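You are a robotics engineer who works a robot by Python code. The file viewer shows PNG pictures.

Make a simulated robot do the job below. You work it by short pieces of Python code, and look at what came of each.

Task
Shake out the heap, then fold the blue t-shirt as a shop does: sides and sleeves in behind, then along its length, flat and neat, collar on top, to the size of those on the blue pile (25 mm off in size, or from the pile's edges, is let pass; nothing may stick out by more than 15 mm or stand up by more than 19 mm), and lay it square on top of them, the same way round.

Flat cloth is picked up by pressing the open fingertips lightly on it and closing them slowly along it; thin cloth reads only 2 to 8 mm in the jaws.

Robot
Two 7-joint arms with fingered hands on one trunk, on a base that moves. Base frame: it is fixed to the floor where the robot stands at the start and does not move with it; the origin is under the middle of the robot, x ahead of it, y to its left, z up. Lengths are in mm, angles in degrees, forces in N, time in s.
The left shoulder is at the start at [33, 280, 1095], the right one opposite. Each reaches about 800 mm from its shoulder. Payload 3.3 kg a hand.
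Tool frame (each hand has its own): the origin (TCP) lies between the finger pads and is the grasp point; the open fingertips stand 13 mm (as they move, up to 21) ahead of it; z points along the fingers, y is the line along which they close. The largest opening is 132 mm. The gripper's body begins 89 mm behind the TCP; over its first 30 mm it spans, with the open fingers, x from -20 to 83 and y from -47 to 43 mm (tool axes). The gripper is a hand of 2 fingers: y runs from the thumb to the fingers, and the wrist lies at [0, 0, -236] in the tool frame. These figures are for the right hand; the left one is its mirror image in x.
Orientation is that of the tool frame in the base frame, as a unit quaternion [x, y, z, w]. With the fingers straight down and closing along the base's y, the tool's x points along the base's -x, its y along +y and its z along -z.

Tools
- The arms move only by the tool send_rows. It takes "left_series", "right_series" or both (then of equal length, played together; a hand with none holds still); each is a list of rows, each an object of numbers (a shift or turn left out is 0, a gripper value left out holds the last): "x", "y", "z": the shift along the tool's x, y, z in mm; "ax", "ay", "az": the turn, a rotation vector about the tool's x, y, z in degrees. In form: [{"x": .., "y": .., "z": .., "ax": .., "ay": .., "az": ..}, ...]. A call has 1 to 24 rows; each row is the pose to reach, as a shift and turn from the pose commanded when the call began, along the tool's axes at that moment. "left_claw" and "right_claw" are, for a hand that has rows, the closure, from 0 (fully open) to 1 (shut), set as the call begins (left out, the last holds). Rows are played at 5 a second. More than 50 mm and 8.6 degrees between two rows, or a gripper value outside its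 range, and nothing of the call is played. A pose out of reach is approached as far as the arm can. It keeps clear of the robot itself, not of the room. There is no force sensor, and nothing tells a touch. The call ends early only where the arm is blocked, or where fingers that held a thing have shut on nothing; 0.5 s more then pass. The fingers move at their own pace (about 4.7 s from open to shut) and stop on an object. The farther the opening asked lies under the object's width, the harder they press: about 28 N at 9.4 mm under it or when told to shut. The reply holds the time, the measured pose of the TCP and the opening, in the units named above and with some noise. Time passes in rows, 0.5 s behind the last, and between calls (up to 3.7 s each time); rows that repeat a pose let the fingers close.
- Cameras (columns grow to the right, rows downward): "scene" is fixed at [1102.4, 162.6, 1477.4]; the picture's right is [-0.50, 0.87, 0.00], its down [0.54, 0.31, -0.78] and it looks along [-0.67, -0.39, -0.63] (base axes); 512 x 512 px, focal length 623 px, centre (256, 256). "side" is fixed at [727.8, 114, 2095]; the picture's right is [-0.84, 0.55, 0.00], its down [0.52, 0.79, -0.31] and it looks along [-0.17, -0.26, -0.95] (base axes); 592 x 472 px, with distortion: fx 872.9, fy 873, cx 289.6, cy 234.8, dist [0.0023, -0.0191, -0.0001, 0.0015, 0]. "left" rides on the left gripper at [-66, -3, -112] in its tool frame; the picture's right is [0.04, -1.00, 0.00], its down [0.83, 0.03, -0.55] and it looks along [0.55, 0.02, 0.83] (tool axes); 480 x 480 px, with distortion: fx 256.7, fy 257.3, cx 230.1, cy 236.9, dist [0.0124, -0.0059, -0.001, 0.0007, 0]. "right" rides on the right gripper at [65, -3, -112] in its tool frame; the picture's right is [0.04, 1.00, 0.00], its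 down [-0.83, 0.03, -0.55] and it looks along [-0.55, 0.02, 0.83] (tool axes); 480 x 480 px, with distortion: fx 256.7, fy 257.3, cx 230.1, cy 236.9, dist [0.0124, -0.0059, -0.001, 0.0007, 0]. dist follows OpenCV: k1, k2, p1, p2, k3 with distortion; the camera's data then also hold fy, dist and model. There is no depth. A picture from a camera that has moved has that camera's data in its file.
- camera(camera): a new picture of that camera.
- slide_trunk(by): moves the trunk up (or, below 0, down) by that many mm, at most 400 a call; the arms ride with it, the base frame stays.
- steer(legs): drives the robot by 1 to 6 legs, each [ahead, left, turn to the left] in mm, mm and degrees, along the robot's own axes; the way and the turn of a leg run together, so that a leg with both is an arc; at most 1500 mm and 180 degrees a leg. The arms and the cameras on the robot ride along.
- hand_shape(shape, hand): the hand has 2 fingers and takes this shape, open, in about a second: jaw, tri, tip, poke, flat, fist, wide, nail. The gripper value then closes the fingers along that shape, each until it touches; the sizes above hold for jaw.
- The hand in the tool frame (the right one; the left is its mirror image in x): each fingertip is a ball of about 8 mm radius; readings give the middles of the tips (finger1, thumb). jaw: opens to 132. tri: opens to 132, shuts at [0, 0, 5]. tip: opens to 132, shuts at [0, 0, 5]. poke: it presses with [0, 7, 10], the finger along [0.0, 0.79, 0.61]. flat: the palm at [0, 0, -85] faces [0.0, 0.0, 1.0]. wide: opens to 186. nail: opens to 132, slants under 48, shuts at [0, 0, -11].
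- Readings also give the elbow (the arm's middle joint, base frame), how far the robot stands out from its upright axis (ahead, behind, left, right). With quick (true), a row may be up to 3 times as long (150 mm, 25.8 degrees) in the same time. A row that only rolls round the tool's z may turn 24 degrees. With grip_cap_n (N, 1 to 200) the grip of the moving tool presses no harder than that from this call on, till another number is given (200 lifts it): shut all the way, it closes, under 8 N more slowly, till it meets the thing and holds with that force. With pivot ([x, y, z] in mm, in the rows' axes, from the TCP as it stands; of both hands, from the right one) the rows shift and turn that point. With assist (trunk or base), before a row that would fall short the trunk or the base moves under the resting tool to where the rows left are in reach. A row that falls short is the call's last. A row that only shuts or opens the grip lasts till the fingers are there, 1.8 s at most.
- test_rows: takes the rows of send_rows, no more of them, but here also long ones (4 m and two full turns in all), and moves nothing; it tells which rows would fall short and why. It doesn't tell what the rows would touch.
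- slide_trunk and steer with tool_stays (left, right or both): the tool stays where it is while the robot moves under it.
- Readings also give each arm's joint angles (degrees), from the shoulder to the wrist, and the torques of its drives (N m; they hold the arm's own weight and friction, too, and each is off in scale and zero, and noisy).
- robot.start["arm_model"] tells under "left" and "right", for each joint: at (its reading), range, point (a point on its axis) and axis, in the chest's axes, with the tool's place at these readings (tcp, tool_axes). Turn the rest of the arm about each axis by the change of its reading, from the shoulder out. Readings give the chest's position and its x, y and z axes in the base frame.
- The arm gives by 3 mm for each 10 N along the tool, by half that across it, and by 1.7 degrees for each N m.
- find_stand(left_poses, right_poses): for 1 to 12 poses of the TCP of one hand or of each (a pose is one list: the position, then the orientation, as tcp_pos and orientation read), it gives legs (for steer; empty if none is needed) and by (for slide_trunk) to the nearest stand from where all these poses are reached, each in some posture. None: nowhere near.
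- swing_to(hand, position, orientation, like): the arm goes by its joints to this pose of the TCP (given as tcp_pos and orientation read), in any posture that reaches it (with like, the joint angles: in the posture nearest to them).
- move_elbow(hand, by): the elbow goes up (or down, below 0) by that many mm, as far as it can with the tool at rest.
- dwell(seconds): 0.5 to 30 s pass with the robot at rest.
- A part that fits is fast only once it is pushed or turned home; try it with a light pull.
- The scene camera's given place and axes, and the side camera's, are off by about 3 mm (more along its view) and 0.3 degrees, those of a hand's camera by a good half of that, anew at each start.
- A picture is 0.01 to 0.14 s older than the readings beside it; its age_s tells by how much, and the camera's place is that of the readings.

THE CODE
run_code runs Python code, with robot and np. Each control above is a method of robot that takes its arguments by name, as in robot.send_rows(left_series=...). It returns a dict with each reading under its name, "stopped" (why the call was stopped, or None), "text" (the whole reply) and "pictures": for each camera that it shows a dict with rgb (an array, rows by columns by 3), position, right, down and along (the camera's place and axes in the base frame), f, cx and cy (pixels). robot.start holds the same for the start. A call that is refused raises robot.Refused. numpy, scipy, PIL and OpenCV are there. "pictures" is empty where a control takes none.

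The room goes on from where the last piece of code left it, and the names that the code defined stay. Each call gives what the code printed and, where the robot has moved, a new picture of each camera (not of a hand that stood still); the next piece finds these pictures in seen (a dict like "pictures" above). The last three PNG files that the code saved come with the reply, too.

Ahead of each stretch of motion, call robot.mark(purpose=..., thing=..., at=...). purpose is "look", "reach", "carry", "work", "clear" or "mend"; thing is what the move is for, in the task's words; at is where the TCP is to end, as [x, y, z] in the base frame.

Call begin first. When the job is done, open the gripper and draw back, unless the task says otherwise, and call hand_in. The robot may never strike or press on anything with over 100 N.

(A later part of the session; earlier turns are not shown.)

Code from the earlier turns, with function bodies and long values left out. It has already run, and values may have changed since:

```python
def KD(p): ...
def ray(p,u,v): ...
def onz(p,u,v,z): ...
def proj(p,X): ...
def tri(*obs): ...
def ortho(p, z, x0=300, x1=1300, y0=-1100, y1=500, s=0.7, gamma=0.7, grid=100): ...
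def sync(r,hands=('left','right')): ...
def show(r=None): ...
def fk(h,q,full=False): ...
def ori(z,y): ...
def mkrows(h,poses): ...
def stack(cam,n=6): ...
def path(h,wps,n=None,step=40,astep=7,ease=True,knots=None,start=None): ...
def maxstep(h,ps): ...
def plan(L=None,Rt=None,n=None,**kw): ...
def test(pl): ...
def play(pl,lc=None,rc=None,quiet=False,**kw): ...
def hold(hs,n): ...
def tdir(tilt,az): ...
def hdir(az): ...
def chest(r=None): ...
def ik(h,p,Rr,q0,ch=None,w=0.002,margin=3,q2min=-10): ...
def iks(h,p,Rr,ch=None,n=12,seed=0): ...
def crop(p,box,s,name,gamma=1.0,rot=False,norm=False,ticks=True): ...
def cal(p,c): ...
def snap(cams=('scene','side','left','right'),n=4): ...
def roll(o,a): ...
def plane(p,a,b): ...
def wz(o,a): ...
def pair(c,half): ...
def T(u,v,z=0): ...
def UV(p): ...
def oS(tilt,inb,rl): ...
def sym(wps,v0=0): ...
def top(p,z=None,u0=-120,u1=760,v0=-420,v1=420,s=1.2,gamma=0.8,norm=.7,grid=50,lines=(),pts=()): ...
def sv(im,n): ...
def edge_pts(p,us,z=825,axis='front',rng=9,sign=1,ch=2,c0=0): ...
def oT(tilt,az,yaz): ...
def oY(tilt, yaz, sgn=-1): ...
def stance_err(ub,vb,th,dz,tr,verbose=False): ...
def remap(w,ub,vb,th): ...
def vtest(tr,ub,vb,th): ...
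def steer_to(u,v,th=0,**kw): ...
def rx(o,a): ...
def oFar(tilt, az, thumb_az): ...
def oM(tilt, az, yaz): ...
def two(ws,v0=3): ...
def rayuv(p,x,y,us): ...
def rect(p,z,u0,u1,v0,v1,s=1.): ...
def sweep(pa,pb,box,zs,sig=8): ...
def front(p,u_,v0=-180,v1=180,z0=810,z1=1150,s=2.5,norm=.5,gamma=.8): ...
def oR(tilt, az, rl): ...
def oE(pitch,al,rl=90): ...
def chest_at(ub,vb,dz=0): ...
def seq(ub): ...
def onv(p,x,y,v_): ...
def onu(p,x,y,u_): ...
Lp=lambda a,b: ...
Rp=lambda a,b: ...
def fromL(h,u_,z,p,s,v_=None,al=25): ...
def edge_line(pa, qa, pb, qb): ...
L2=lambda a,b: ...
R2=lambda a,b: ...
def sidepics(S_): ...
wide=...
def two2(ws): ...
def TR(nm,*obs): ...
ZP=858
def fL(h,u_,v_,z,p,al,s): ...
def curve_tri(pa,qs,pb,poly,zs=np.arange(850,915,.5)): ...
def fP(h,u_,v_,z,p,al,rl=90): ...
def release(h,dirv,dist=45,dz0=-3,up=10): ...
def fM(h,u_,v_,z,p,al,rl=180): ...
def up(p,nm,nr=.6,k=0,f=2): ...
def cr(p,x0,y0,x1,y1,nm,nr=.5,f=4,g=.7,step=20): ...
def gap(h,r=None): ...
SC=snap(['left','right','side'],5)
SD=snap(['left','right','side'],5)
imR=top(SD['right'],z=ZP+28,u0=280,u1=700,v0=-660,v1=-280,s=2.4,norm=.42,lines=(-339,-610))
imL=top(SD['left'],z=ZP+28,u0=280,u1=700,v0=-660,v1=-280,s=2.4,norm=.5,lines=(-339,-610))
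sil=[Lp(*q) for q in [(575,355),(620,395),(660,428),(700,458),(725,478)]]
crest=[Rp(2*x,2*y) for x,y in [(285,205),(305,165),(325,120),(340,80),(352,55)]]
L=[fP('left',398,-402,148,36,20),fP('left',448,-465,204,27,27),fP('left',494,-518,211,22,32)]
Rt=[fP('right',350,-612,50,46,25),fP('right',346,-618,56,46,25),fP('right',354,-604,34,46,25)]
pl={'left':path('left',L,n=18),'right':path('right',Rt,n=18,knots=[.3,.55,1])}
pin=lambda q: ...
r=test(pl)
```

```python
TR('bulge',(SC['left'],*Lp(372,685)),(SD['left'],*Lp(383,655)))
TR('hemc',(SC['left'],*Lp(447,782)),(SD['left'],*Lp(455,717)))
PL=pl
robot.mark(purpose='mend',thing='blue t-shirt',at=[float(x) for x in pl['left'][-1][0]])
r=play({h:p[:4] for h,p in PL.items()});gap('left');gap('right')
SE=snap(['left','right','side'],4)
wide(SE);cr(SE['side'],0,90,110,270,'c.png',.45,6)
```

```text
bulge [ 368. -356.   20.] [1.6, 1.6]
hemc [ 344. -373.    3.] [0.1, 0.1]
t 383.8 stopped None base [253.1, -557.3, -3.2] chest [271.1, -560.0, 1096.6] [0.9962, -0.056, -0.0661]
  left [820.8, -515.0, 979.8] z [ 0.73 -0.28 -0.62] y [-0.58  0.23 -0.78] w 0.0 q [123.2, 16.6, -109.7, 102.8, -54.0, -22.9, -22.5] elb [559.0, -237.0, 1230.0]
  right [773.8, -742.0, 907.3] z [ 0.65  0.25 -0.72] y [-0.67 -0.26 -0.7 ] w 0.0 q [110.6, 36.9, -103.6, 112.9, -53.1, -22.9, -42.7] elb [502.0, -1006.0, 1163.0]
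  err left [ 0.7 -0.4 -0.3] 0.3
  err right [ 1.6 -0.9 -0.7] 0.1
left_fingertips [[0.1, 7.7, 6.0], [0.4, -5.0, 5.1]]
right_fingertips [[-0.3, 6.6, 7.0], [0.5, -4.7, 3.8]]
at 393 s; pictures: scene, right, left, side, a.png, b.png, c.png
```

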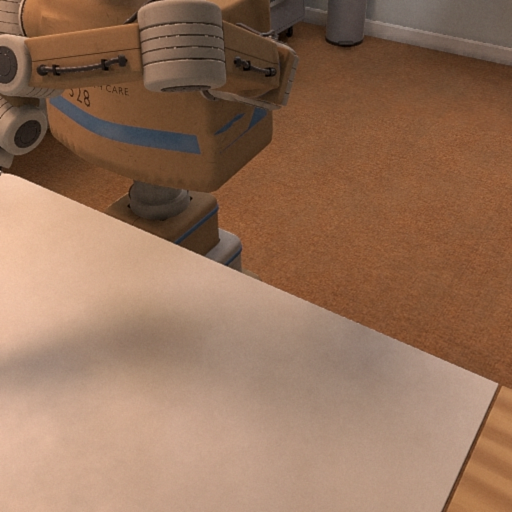

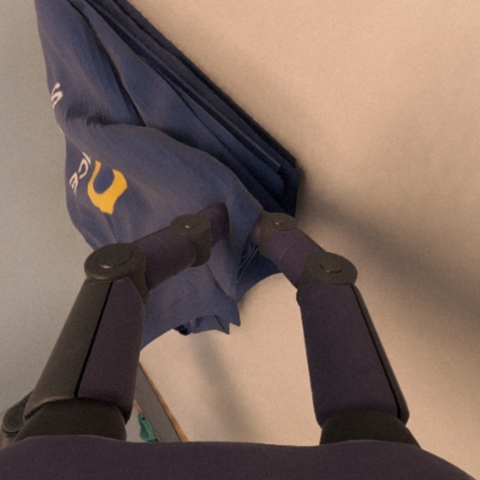

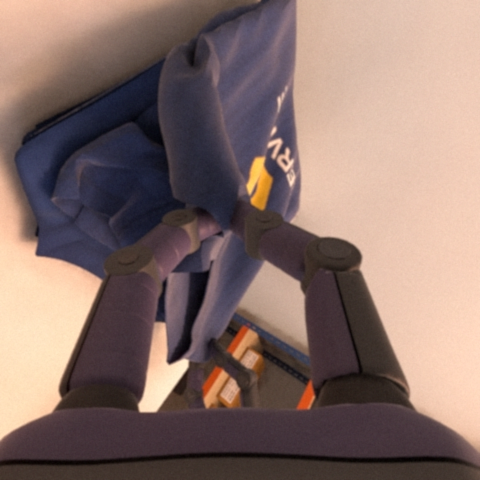

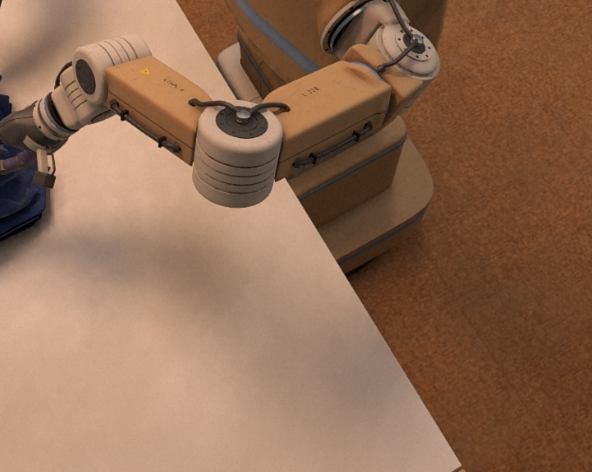

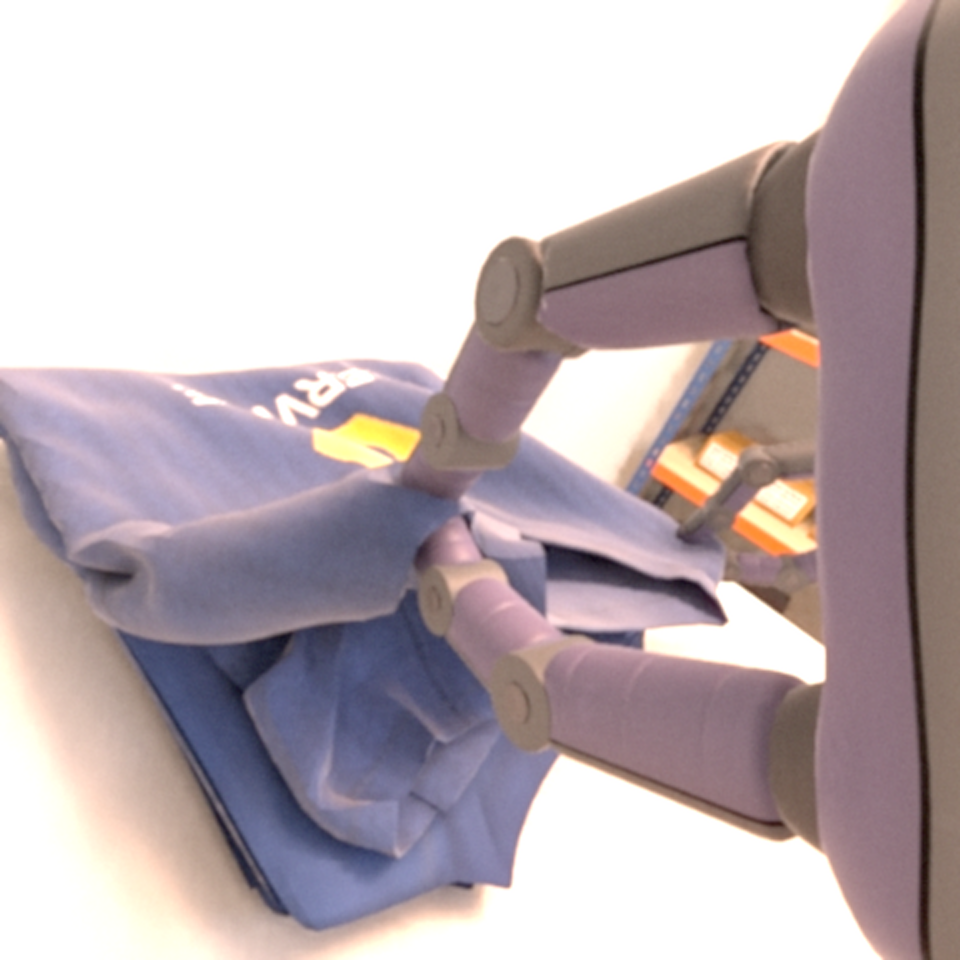

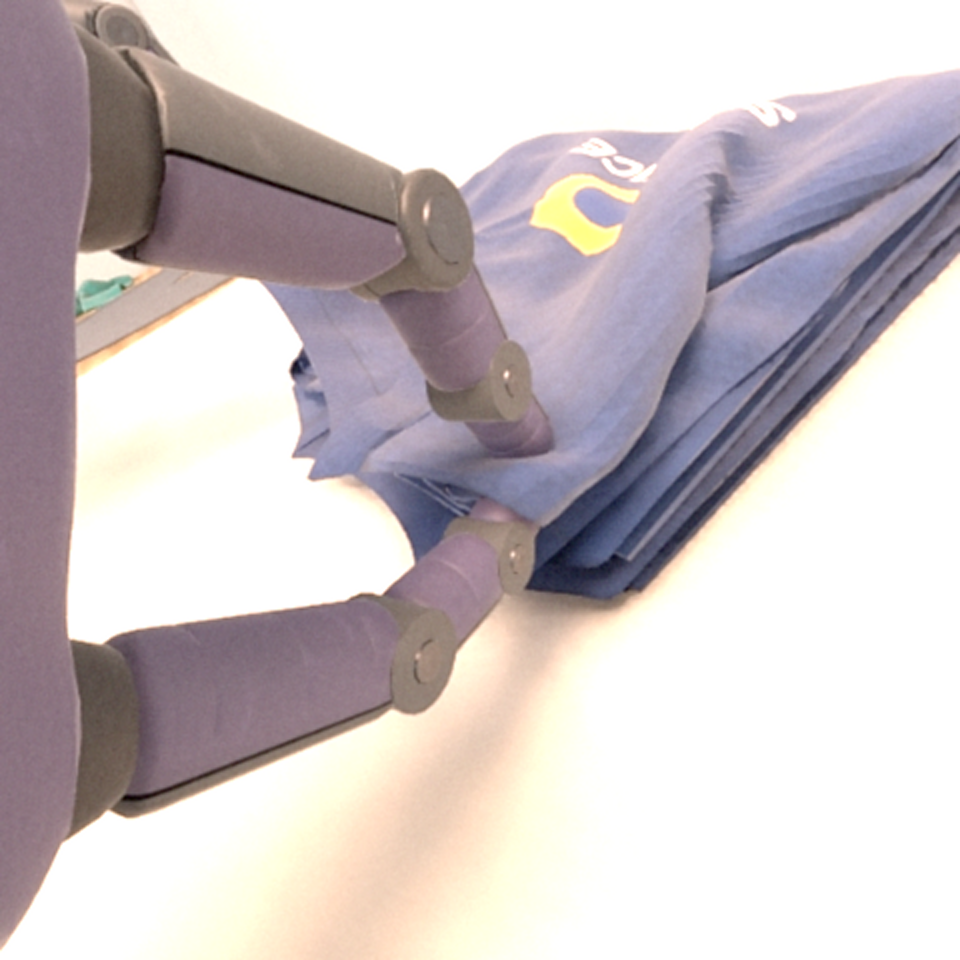

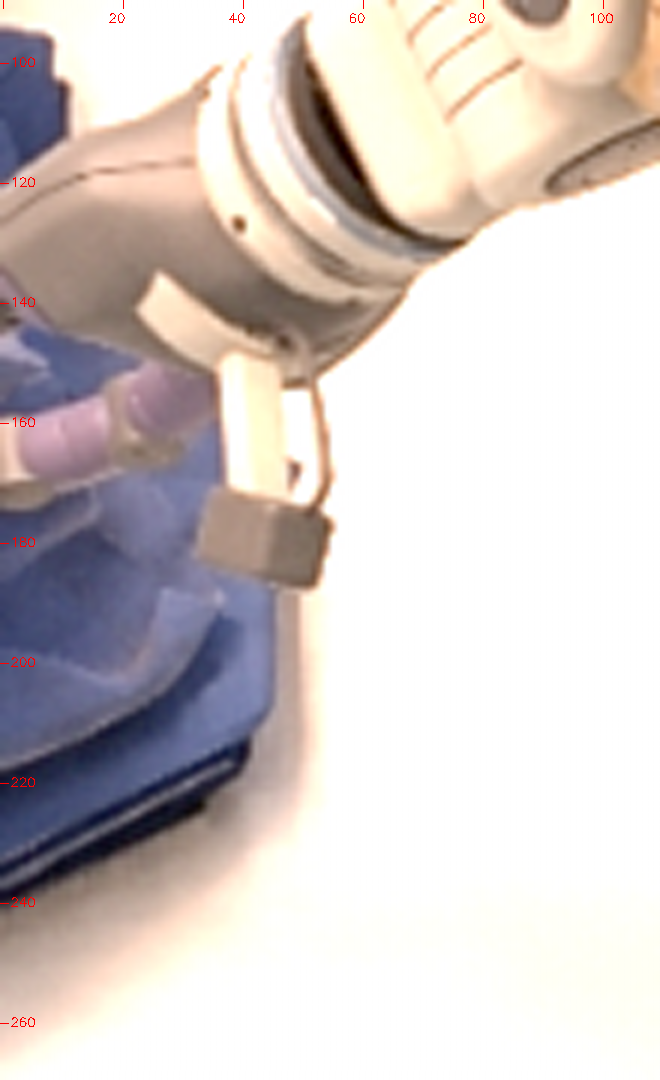

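```python
cr(dict(rgb=np.ascontiguousarray(np.rot90(SE['left']['rgb'],1))),40,230,300,470,'a.png',.36,4,g=.8)
TR('hemc',(SE['left'],*Lp(398,857)),(SD['left'],*Lp(455,717)))
TR('hemc',(SE['left'],*Lp(398,857)),(SE['side'],36,189))
TR('bulge',(SE['left'],*Lp(322,805)),(SE['side'],19,203))
TR('pleat',(SE['left'],*Lp(438,742)),(SE['side'],15,174))
for q in [(245,692),(210,650),(290,640),(340,665),(385,690)]:
    print(q,[(z,UV(onz(SE['left'],*Lp(*q),ZP+z)).round(0)[:2].tolist()) for z in (10,20,30,45)])
```

```text
hemc [ 343. -372.    4.] [0.1, 0.1]
hemc [ 345. -373.    3.] [1.3, 1.3]
bulge [ 377. -368.   -7.] [3.1, 3.1]
pleat [ 364. -412.    2.] [1.2, 1.2]
(245, 692) [(10, [420.0, -359.0]), (20, [414.0, -355.0]), (30, [409.0, -352.0]), (45, [401.0, -346.0])]
(210, 650) [(10, [443.0, -357.0]), (20, [436.0, -353.0]), (30, [429.0, -350.0]), (45, [419.0, -345.0])]
(290, 640) [(10, [432.0, -384.0]), (20, [426.0, -379.0]), (30, [420.0, -374.0]), (45, [410.0, -366.0])]
(340, 665) [(10, [411.0, -394.0]), (20, [406.0, -388.0]), (30, [401.0, -383.0]), (45, [394.0, -375.0])]
(385, 690) [(10, [392.0, -402.0]), (20, [388.0, -396.0]), (30, [384.0, -391.0]), (45, [378.0, -382.0])]
at 393 s; pictures: a.png
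```

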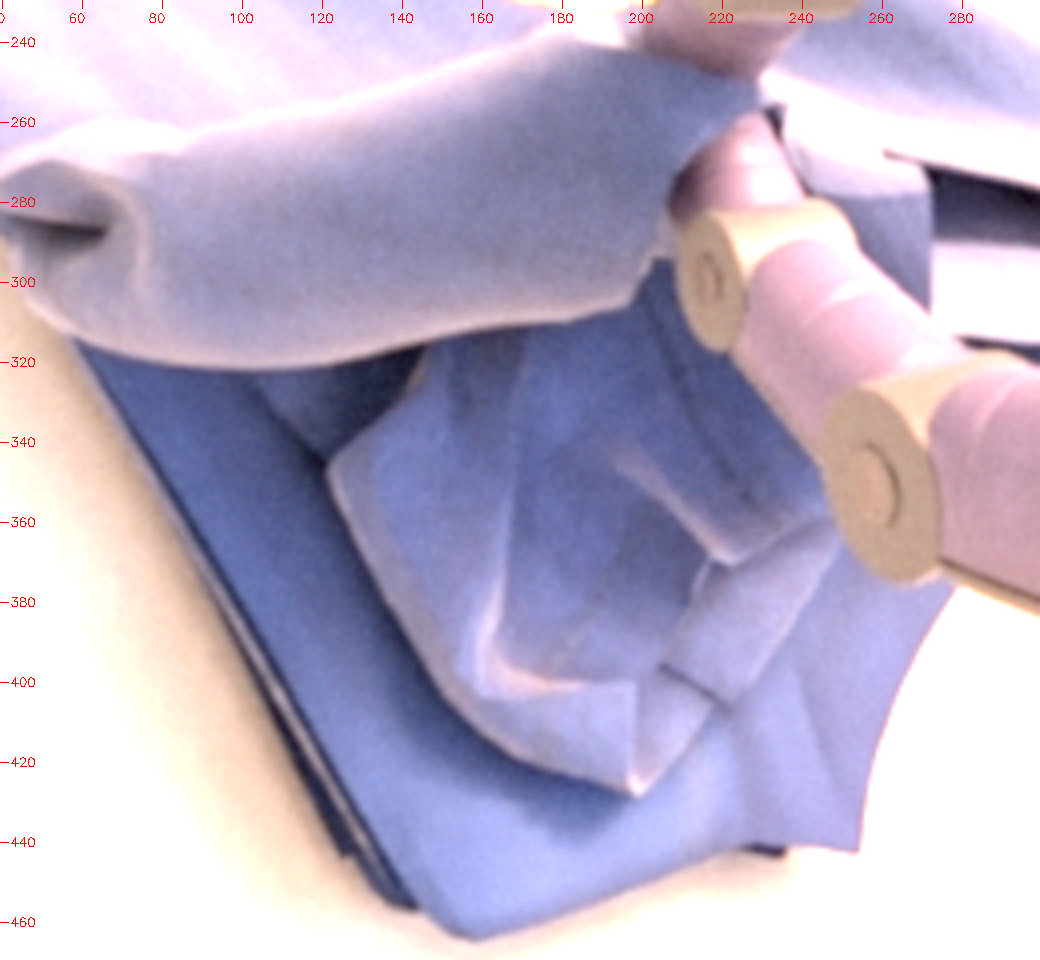

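```python
r=play({h:p[4:9] for h,p in PL.items()});gap('left');gap('right')
SF=snap(['left','right','side'],4)
wide(SF)
cr(dict(rgb=np.ascontiguousarray(np.rot90(SF['left']['rgb'],1))),0,230,300,480,'c.png',.4,4,g=.8)
```

```text
t 399.4 stopped None base [253.1, -557.3, -3.2] chest [271.2, -560.1, 1096.4] [0.9962, -0.056, -0.0663]
  left [847.3, -559.9, 1037.6] z [ 0.76 -0.37 -0.53] y [-0.48  0.24 -0.85] w 0.0 q [125.3, 13.3, -108.2, 93.5, -47.2, -19.7, -31.5] elb [555.0, -254.0, 1241.0]
  right [767.7, -750.6, 917.5] z [ 0.65  0.25 -0.72] y [-0.67 -0.26 -0.7 ] w 0.0 q [112.3, 38.9, -102.9, 114.9, -54.5, -21.6, -42.0] elb [494.0, -1014.0, 1168.0]
  err left [ 1.1 -1.3 -0.1] 0.2
  err right [ 1.8 -0.9 -0.5] 0.1
left_fingertips [[0.1, 7.7, 6.0], [-0.3, -4.0, 3.8]]
right_fingertips [[-0.3, 6.6, 7.0], [0.5, -4.7, 3.8]]
at 400 s; pictures: scene, right, left, side, a.png, b.png, c.png
```

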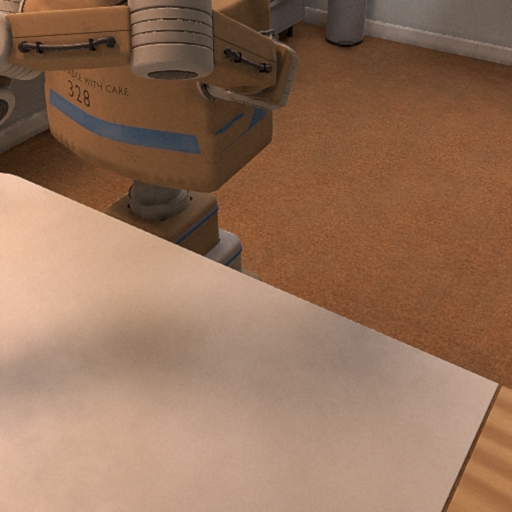

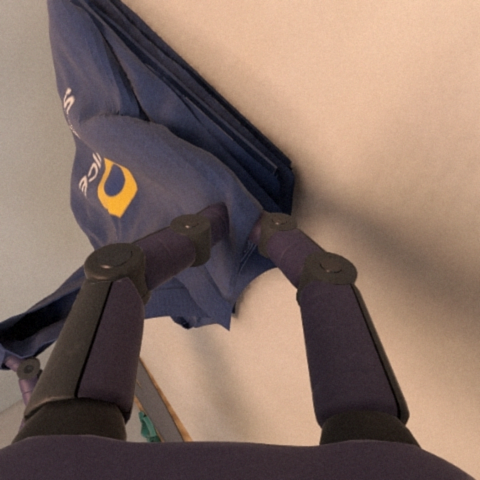

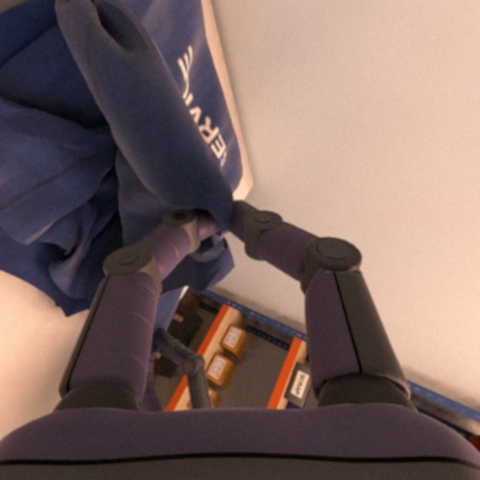

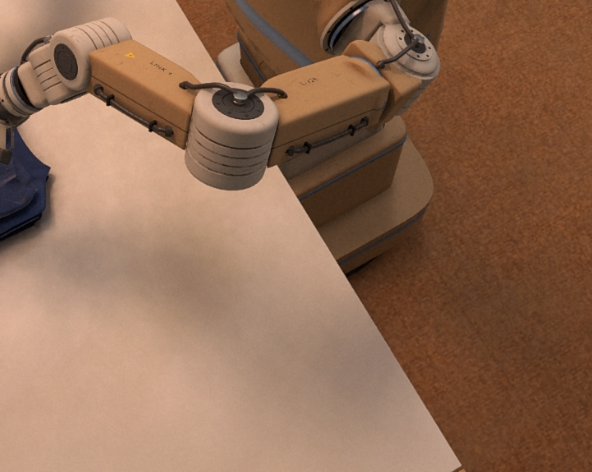

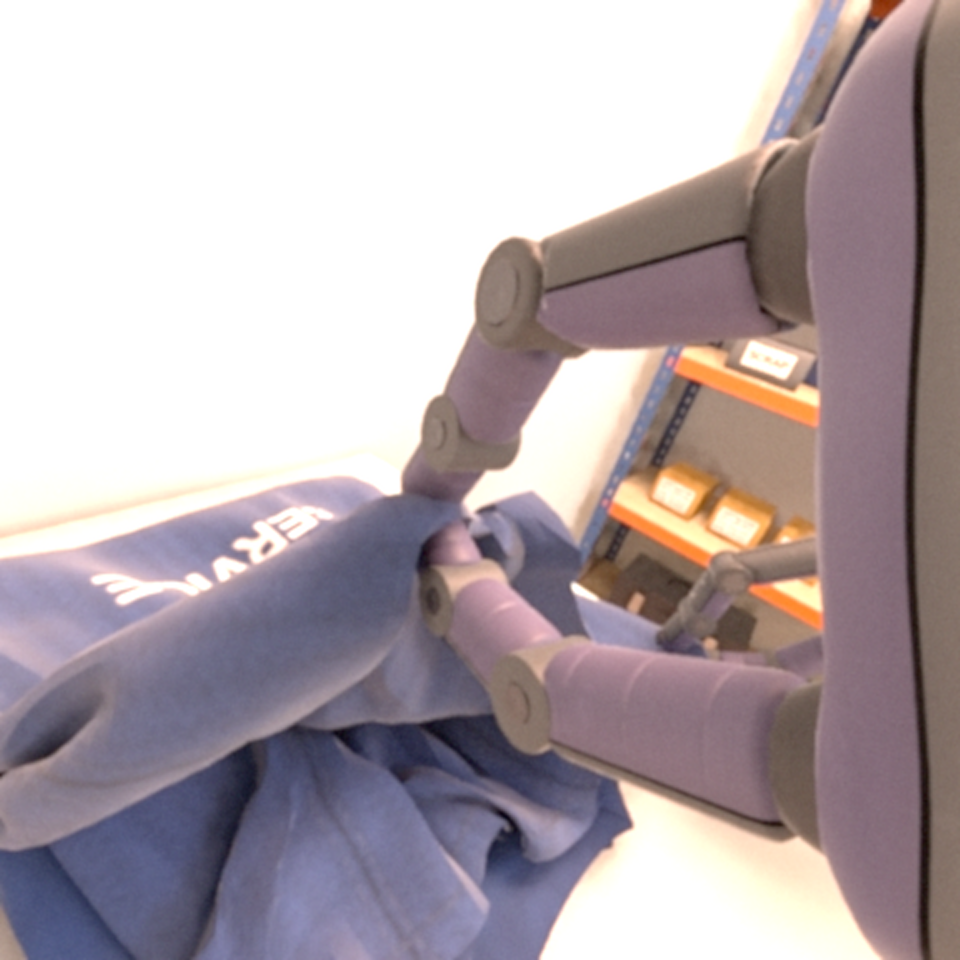

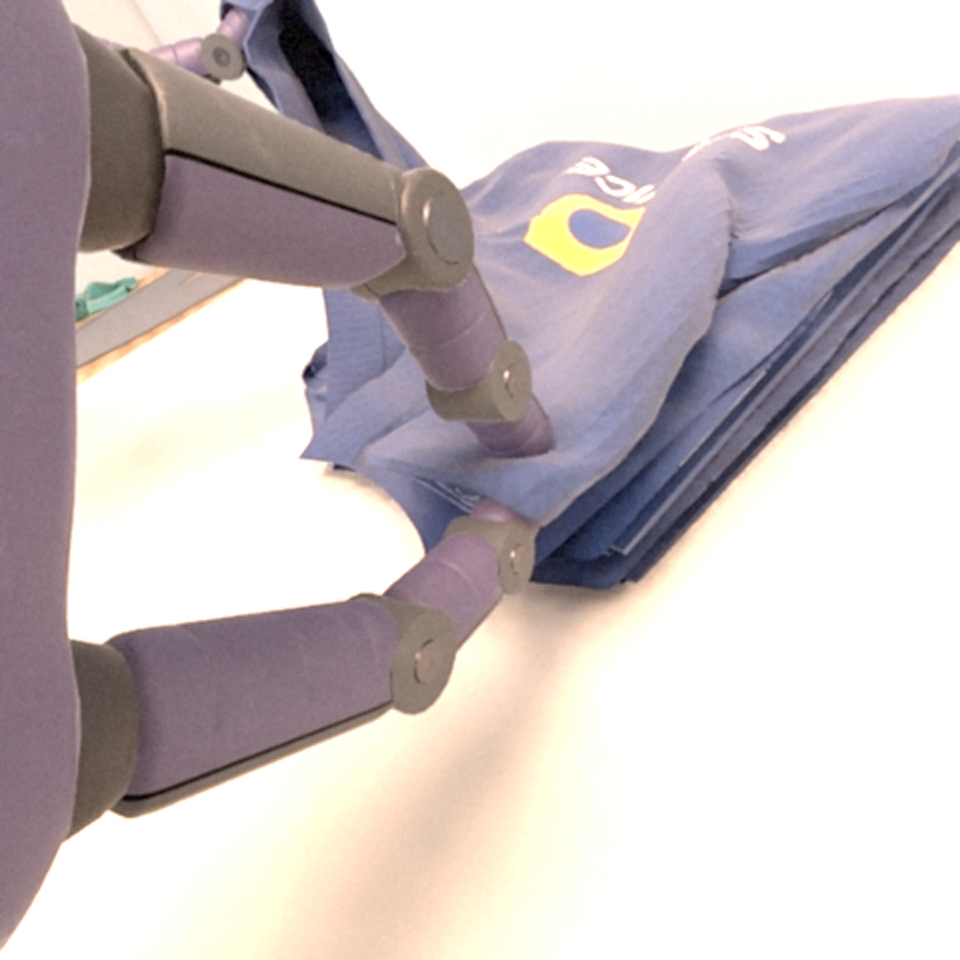

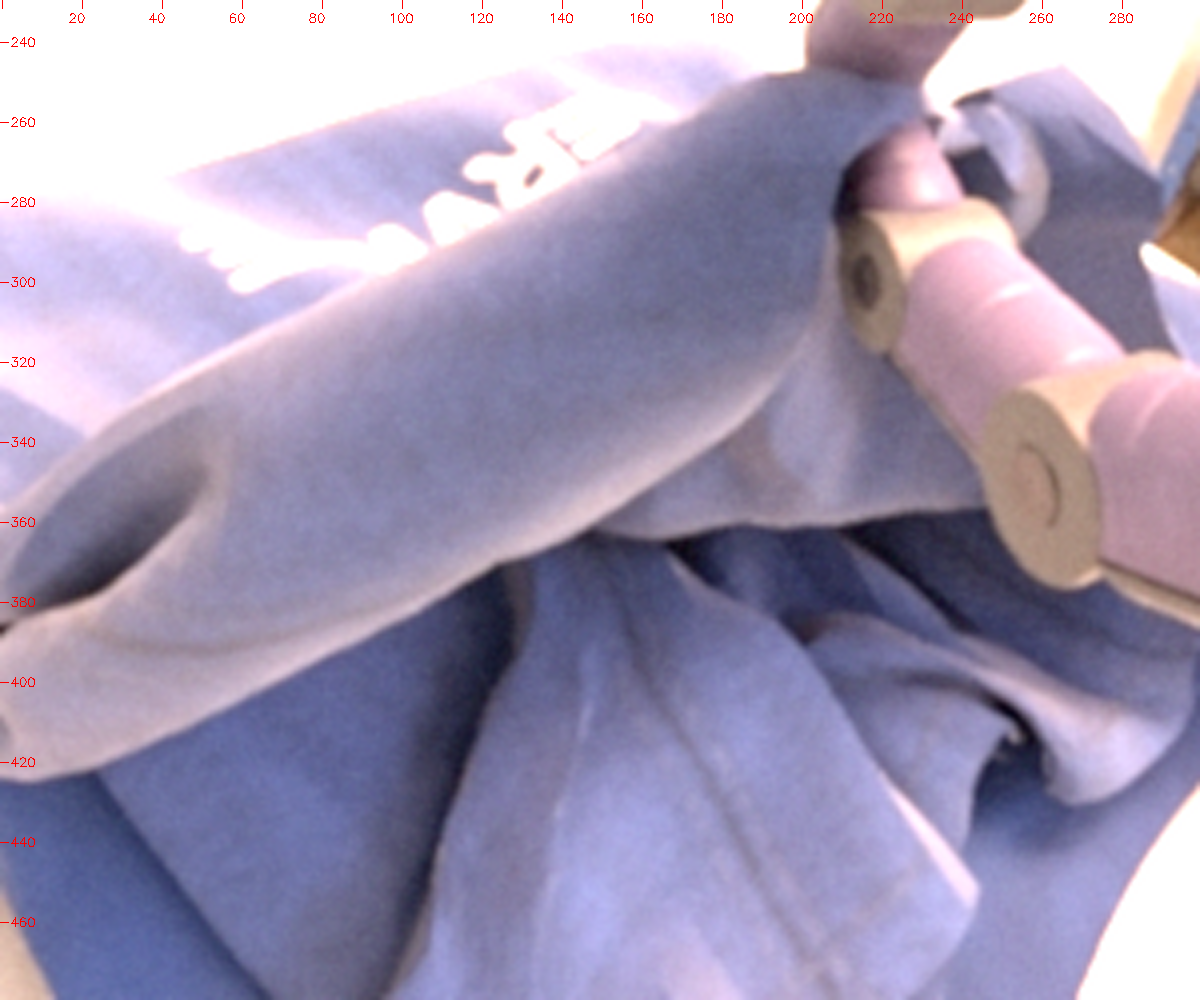

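```python
L=[fP('left',448,-466,210,27,27),fP('left',490,-518,219,22,32)]
Rt=[fP('right',348,-614,50,46,25),fP('right',354,-604,32,46,25)]
pl={'left':path('left',L,n=9),'right':path('right',Rt,n=9,knots=[.45,1])}
for a,b in zip(pl['left'],pl['right']):
    A,B=pin(a),pin(b);print(A.round(0),B.round(0),round(np.linalg.norm(A-B)),round(np.linalg.norm(A-[640,-335,20])),round(np.linalg.norm(B-[655,-603,20])))
r=test(pl);assert 'every row' in r['text']
r=play(pl);gap('left');gap('right')
SG=snap(['left','right','side'],4)
wide(SG);cr(SG['side'],0,90,110,270,'c.png',.45,6)
```

```text
[ 419. -430.  182.] [ 346. -617.   55.] 237 290 311
[ 426. -439.  191.] [ 347. -617.   54.] 238 293 311
[ 435. -450.  201.] [ 347. -616.   53.] 239 297 310
[ 445. -462.  209.] [ 348. -614.   50.] 240 300 309
[ 455. -474.  212.] [ 349. -612.   47.] 240 301 308
[ 465. -487.  216.] [ 350. -610.   44.] 241 303 306
[ 476. -501.  218.] [ 352. -608.   39.] 243 306 304
[ 485. -512.  219.] [ 353. -605.   34.] 245 308 302
[ 490. -518.  219.] [ 354. -604.   32.] 247 309 301
TEST 9 rows: every row is in reach
left fingertips at the last pose, as now bent (base frame): [[919.0, -657.0, 1070.0], [921.0, -658.0, 1081.0]]
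right fingertips at the last pose, as now bent (base frame): [[776.0, -737.0, 884.0], [781.0, -735.0, 894.0]]
t 402.6 stopped None base [253.1, -557.3, -3.2] chest [271.5, -560.4, 1096.4] [0.9962, -0.056, -0.0666]
  left [916.6, -654.8, 1078.6] z [ 0.75 -0.54 -0.38] y [-0.3   0.22 -0.93] w 0.0 q [117.6, 0.2, -109.4, 63.0, -27.7, -10.9, -51.6] elb [570.0, -321.0, 1206.0]
  right [776.0, -737.9, 894.1] z [ 0.65  0.25 -0.72] y [-0.67 -0.26 -0.7 ] w 0.0 q [108.5, 35.9, -103.8, 112.1, -52.0, -24.7, -43.5] elb [507.0, -1002.0, 1155.0]
  err left [ 1.6 -0.3 -0.6] 0.3
  err right [ 1.5 -1.3 -0.2] 0.1
left_fingertips [[0.1, 7.7, 6.0], [-0.3, -4.0, 3.8]]
right_fingertips [[-0.3, 6.6, 7.0], [0.5, -4.7, 3.8]]
at 404 s; pictures: scene, right, left, side, a.png, b.png, c.png
```

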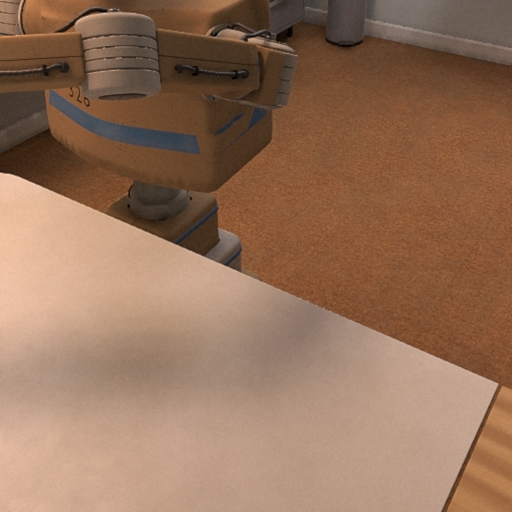

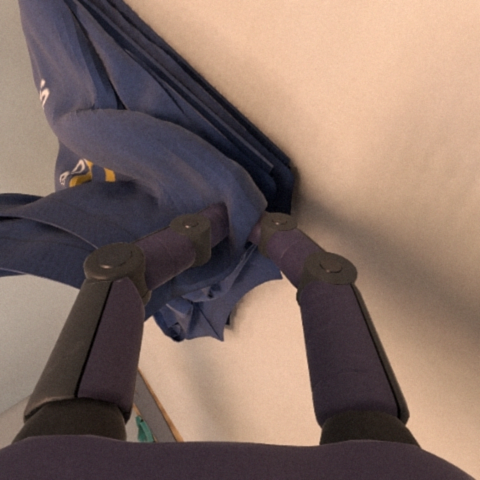

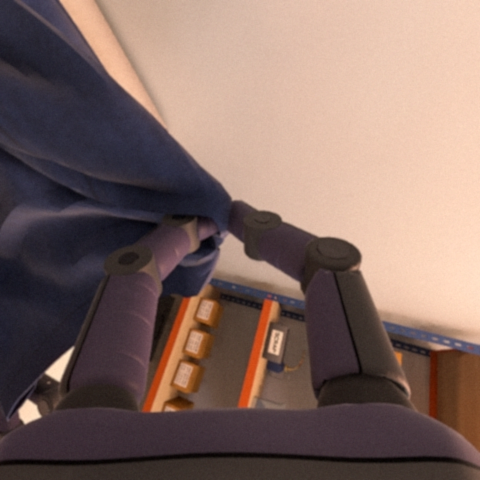

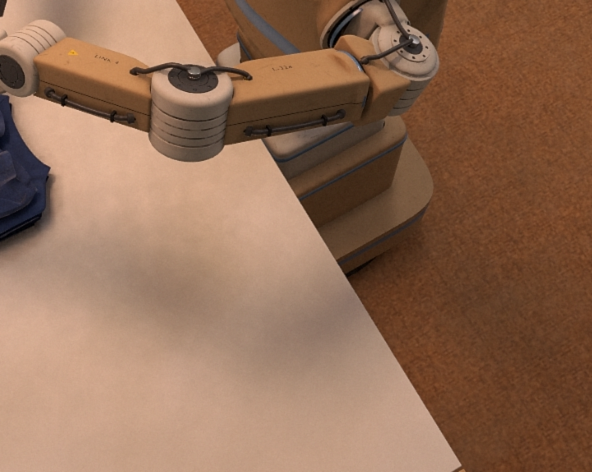

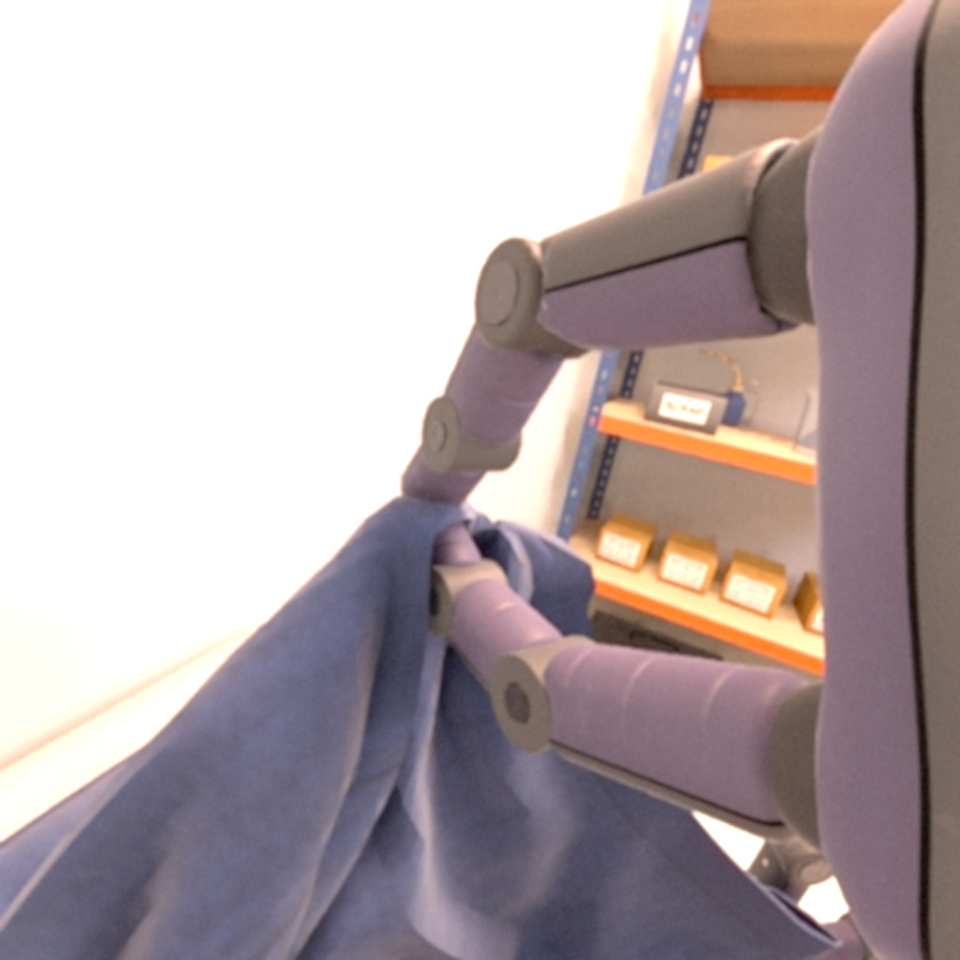

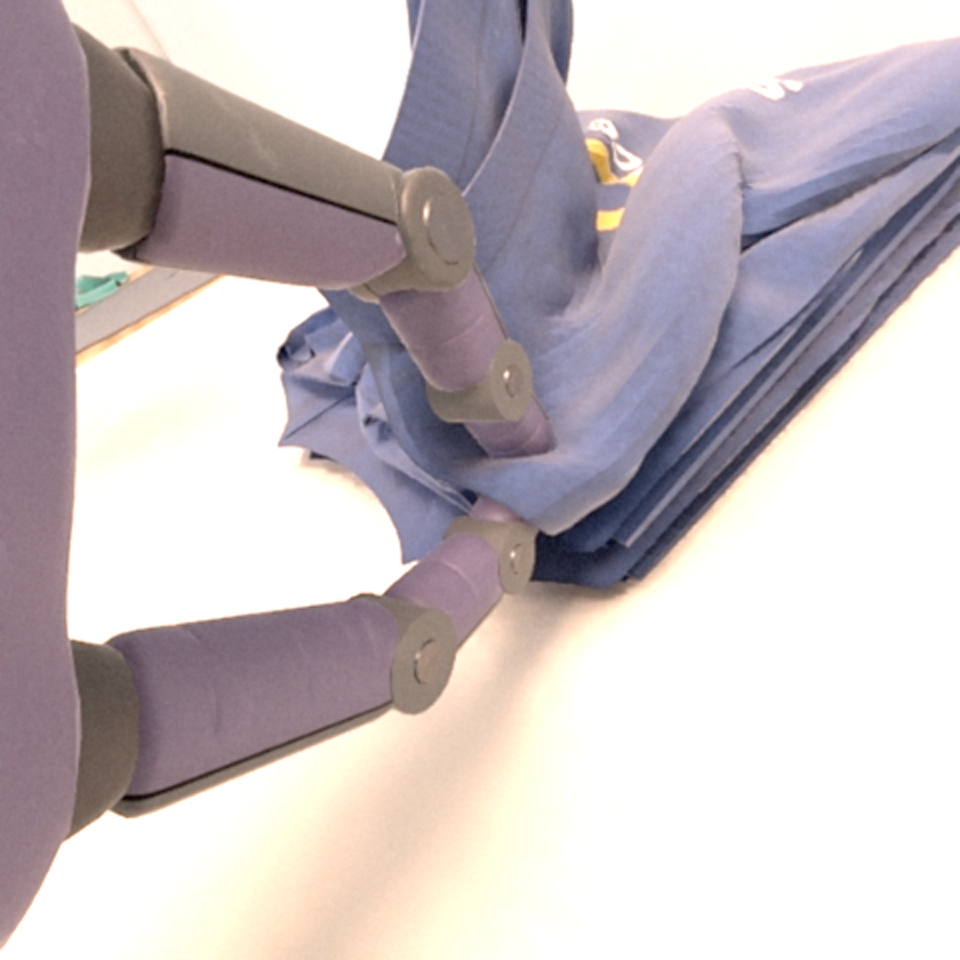

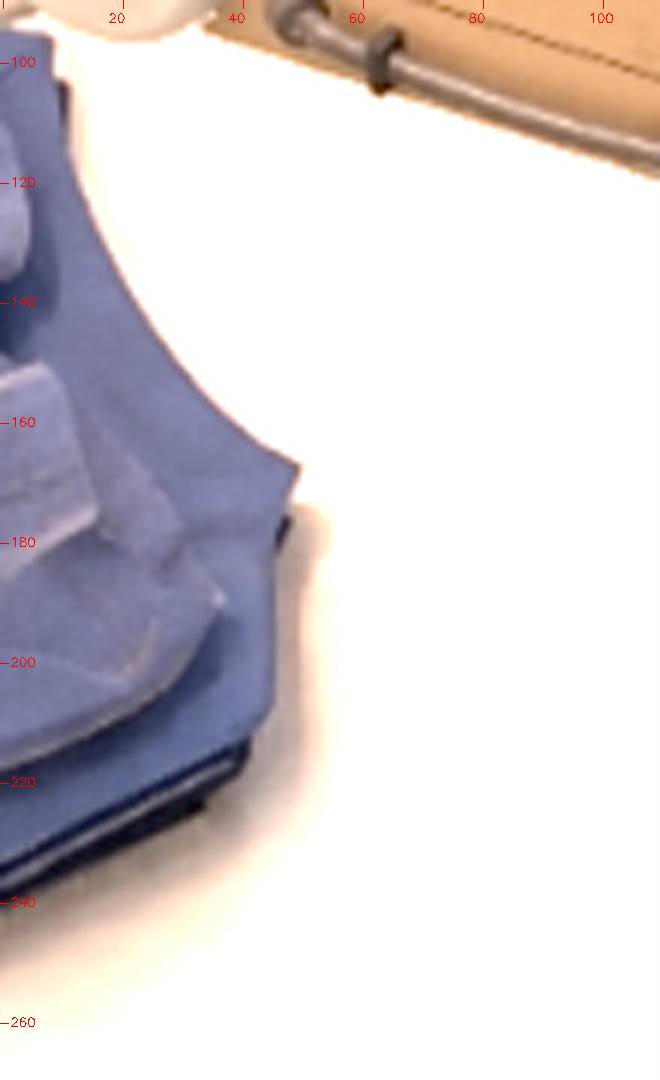

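```python
print('F_R',[(z,UV(onz(SF['left'],*Lp(350,478),ZP+z)).round(0)[:2].tolist()) for z in (15,25,35)])
pl1=plan(L=[fP('left',474,-508,210,22,32)],n=3)
rel=release('right',(-0.9,-0.42),dist=50)
go=path('right',[fM('right',285,-590,85,38,20,rl=130),fM('right',315,-492,108,32,14,rl=180)],start=rel[-1],step=35)
r=test({'left':pl1['left']+[pl1['left'][-1]]*(len(rel)+len(go)-3),'right':rel+go}) if len(rel)+len(go)<=24 else test({'right':rel[-1:]+go})
print(len(rel),len(go),r['text'][:300])
```

```text
F_R [(15, [639.0, -624.0]), (25, [626.0, -611.0]), (35, [613.0, -598.0])]
TEST 23 rows: every row is in reach
left fingertips at the last pose, as now bent (base frame): [[903.0, -646.0, 1061.0], [905.0, -647.0, 1072.0]]
right fingertips at the last pose, as now bent (base frame): [[751.0, -628.0, 964.0], [746.0, -618.0, 966.0]]
8 15 every row is in reach
left fingertips at the last pose, as now bent (base frame): [[903.0, -646.0, 1061.0], [905.0, -647.0, 1072.0]]
right fingertips at the last pose, as now bent (base frame): [[751.0, -628.0, 964.0], [746.0, -618.0, 966.0]]
at 404 s; pictures: scene, side
```

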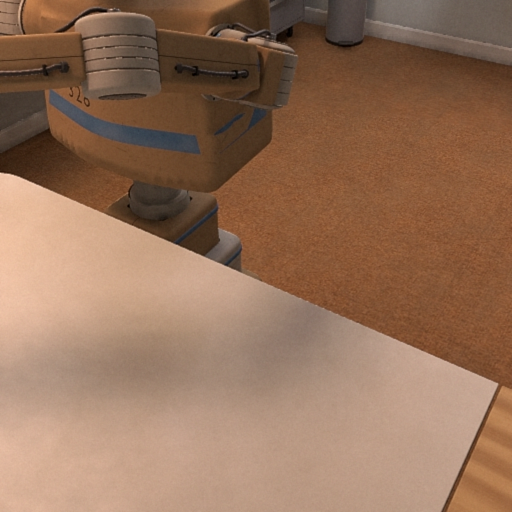

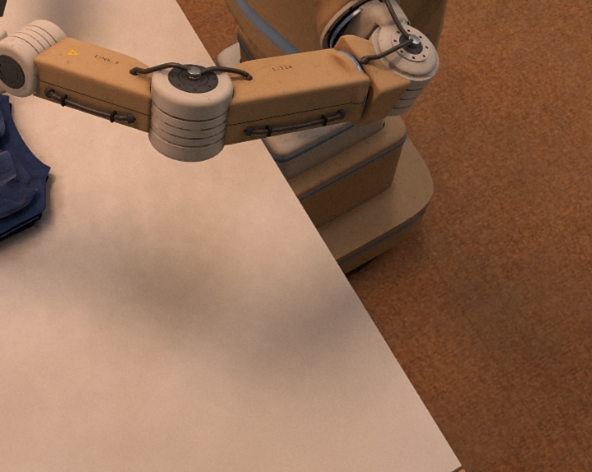

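```python
pl=plan(L=[fP('left',474,-508,210,22,32)],Rt=[fP('right',354,-604,32,44,8)],n=5)
r=test(pl);assert 'every row' in r['text']
robot.mark(purpose='look',thing='blue t-shirt',at=[float(x) for x in pl['right'][-1][0]])
r=play(pl);gap('left');gap('right')
SH=snap(['left','right'],6)
wide(SH)
cr(dict(rgb=np.ascontiguousarray(np.rot90(SH['right']['rgb'],-1))),280,0,480,200,'a.png',.42,5)
```

```text
TEST 5 rows: every row is in reach
left fingertips at the last pose, as now bent (base frame): [[903.0, -646.0, 1061.0], [905.0, -647.0, 1072.0]]
right fingertips at the last pose, as now bent (base frame): [[775.0, -736.0, 884.0], [781.0, -736.0, 894.0]]
t 405.5 stopped None base [253.1, -557.4, -3.2] chest [271.5, -560.0, 1096.4] [0.9962, -0.056, -0.0666]
  left [901.2, -643.8, 1069.4] z [ 0.75 -0.54 -0.38] y [-0.3   0.22 -0.93] w 0.0 q [118.1, 4.2, -109.1, 71.7, -28.0, -15.5, -50.1] elb [571.0, -301.0, 1209.0]
  right [775.5, -736.4, 894.3] z [ 0.72  0.06 -0.69] y [-0.69 -0.05 -0.72] w 0.0 q [109.8, 23.8, -104.4, 112.5, -68.7, -34.9, -11.7] elb [533.0, -947.0, 1167.0]
  err left [ 1.6 -0.3 -0.8] 0.3
  err right [ 1.4 -1.   0.1] 0.2
left_fingertips [[0.1, 7.7, 6.0], [-0.3, -4.0, 3.8]]
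right_fingertips [[-0.3, 6.6, 7.0], [0.5, -4.7, 3.8]]
at 406 s; pictures: scene, right, left, side, b.png, a.png
```

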